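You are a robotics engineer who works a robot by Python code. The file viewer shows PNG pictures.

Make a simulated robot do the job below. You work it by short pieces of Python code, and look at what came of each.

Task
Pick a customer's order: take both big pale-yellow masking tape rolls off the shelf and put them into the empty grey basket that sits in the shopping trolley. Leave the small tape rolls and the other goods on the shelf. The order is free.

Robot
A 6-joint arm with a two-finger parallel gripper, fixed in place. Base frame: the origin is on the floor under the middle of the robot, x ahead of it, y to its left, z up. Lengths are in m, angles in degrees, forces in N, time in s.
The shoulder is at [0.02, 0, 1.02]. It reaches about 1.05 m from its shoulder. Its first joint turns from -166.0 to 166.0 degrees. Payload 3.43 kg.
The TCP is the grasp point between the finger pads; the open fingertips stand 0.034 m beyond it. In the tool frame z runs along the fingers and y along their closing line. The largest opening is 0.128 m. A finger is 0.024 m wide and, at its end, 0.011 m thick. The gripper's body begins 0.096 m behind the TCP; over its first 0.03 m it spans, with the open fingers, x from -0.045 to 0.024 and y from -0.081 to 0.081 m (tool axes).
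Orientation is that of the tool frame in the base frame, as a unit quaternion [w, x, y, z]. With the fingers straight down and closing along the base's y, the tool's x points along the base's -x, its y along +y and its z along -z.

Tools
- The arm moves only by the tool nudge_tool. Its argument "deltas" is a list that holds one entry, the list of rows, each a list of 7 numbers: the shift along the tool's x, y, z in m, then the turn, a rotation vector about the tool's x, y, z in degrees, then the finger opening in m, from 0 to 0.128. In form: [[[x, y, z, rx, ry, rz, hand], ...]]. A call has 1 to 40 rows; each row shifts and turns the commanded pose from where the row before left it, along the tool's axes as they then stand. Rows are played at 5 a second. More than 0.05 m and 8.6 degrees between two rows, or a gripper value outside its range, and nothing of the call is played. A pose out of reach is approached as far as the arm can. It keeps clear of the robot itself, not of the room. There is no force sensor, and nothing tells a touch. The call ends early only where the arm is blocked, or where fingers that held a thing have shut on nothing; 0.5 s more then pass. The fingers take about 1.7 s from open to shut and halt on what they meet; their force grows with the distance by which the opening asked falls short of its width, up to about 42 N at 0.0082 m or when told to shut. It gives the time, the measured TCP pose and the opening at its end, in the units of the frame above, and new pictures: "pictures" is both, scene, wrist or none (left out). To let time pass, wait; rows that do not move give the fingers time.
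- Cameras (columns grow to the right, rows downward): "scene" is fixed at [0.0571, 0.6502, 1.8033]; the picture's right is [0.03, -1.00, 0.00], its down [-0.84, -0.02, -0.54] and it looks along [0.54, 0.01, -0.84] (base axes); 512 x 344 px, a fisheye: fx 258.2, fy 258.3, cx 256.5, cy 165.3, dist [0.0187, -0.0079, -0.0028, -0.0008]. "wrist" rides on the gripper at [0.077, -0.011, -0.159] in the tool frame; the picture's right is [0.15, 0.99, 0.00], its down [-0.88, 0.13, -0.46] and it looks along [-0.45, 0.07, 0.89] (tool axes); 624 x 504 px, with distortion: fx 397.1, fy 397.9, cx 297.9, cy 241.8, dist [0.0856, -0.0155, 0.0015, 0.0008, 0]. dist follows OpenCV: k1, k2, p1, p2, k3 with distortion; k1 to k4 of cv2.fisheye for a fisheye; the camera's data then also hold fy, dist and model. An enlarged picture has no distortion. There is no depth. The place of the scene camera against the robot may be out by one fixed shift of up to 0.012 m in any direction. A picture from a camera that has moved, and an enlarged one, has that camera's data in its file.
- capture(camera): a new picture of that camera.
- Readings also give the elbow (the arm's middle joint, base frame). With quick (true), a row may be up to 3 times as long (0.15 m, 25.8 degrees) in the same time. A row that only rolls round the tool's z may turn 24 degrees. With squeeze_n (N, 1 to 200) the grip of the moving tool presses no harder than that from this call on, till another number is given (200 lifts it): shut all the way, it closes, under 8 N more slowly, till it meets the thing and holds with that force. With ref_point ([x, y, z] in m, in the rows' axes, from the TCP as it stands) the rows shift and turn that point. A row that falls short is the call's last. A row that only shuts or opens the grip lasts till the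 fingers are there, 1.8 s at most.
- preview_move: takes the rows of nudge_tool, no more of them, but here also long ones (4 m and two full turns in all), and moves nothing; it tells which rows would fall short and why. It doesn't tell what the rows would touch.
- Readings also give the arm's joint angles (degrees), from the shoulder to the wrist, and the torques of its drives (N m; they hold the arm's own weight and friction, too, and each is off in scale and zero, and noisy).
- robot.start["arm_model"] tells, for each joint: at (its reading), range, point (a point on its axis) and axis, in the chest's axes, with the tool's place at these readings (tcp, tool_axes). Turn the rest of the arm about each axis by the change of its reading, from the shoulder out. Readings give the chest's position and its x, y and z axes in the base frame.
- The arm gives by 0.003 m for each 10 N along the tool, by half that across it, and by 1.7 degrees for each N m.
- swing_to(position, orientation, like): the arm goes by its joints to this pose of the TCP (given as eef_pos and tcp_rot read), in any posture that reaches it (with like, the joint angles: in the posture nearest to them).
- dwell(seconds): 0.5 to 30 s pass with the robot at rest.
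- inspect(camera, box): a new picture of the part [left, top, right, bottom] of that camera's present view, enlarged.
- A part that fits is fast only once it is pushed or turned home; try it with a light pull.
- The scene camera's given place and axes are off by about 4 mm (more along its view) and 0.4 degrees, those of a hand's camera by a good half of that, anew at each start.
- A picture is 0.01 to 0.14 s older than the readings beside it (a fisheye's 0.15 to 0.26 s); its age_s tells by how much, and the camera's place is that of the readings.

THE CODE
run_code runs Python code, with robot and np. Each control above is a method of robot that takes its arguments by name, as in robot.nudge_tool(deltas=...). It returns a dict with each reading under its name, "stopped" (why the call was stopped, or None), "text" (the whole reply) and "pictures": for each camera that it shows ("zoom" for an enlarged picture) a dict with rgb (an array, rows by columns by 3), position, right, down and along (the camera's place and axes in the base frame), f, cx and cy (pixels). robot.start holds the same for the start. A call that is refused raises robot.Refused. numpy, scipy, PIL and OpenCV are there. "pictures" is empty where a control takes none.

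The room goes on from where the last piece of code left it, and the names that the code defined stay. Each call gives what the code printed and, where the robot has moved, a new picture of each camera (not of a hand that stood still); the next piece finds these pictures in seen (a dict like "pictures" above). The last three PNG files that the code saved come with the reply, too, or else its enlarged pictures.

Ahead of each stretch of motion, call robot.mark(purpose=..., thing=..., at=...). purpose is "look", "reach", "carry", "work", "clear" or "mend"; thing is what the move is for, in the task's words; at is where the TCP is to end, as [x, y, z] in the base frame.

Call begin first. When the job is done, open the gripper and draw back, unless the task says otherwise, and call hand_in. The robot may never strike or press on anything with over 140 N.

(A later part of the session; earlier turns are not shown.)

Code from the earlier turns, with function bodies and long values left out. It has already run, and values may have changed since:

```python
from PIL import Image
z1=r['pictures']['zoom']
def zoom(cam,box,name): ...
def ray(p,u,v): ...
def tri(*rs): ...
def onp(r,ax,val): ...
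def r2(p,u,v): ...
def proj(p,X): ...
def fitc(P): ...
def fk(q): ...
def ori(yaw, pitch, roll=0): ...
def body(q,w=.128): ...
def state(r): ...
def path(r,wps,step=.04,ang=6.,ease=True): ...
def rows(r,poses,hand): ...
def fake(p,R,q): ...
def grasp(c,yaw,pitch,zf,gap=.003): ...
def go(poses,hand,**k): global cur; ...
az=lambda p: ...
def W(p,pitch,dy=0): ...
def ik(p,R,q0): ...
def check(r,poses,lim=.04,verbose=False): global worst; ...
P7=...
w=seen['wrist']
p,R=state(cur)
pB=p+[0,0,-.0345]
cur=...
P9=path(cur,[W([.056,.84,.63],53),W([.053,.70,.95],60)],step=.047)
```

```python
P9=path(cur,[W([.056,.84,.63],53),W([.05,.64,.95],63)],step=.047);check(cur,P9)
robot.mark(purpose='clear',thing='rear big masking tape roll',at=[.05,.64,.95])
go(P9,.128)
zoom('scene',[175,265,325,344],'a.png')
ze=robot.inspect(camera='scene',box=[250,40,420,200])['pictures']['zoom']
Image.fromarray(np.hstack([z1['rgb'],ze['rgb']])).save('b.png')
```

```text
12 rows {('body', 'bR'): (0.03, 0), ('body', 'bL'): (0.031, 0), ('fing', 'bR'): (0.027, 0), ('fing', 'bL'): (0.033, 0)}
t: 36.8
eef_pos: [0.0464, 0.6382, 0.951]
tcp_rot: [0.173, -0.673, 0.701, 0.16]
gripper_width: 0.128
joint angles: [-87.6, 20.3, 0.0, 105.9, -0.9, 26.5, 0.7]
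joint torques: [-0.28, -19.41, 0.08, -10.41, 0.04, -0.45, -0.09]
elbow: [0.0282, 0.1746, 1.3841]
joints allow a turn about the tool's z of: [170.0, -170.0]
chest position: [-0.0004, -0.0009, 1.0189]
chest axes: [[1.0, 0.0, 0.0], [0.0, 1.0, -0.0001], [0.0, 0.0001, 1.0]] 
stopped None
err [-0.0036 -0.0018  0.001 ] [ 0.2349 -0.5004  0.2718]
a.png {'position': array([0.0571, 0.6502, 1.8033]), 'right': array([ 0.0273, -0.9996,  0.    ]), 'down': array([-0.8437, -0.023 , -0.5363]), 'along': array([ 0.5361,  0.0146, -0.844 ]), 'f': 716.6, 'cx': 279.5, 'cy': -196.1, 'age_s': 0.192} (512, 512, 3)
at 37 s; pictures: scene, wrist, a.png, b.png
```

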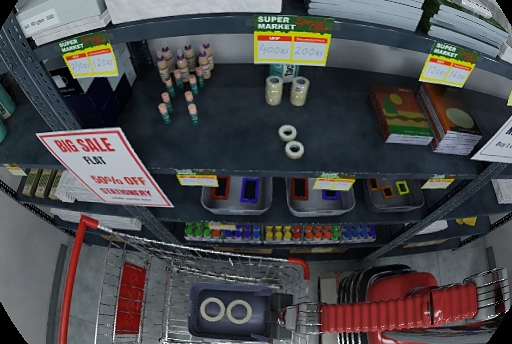

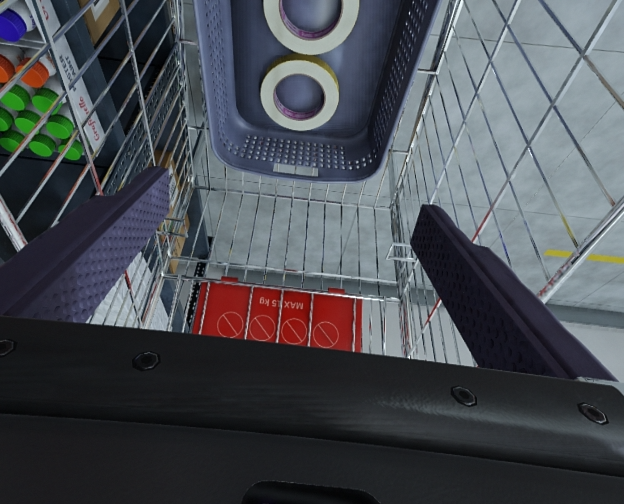

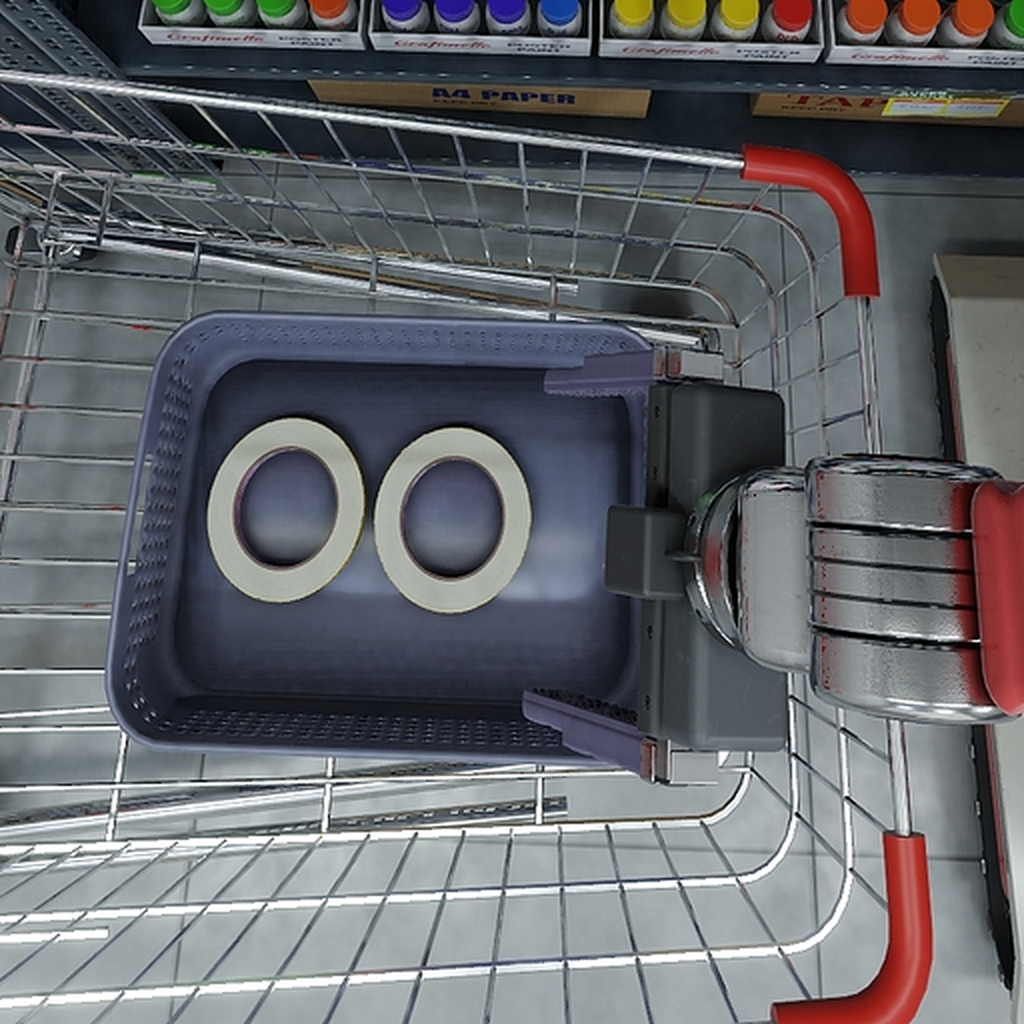

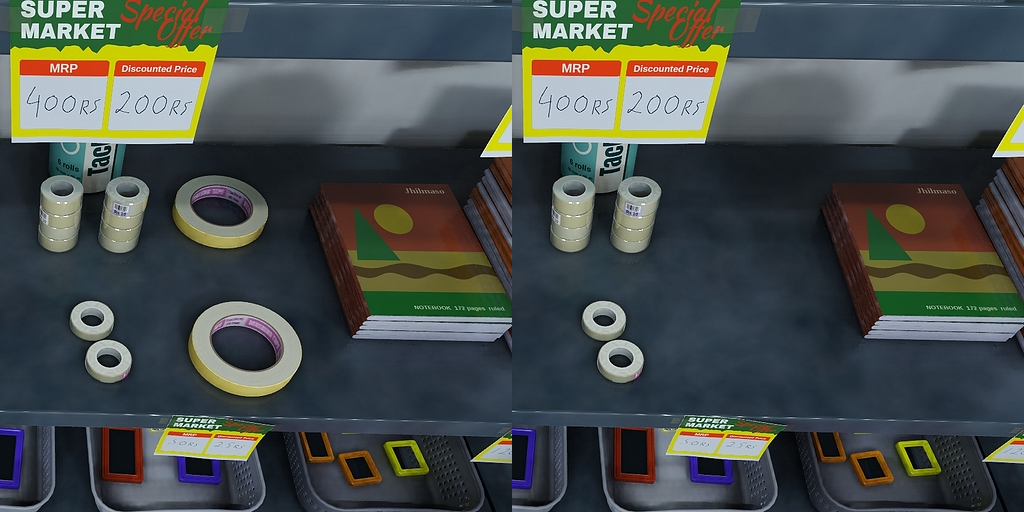

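Request:
hand_in()

```text
Handed in.
```

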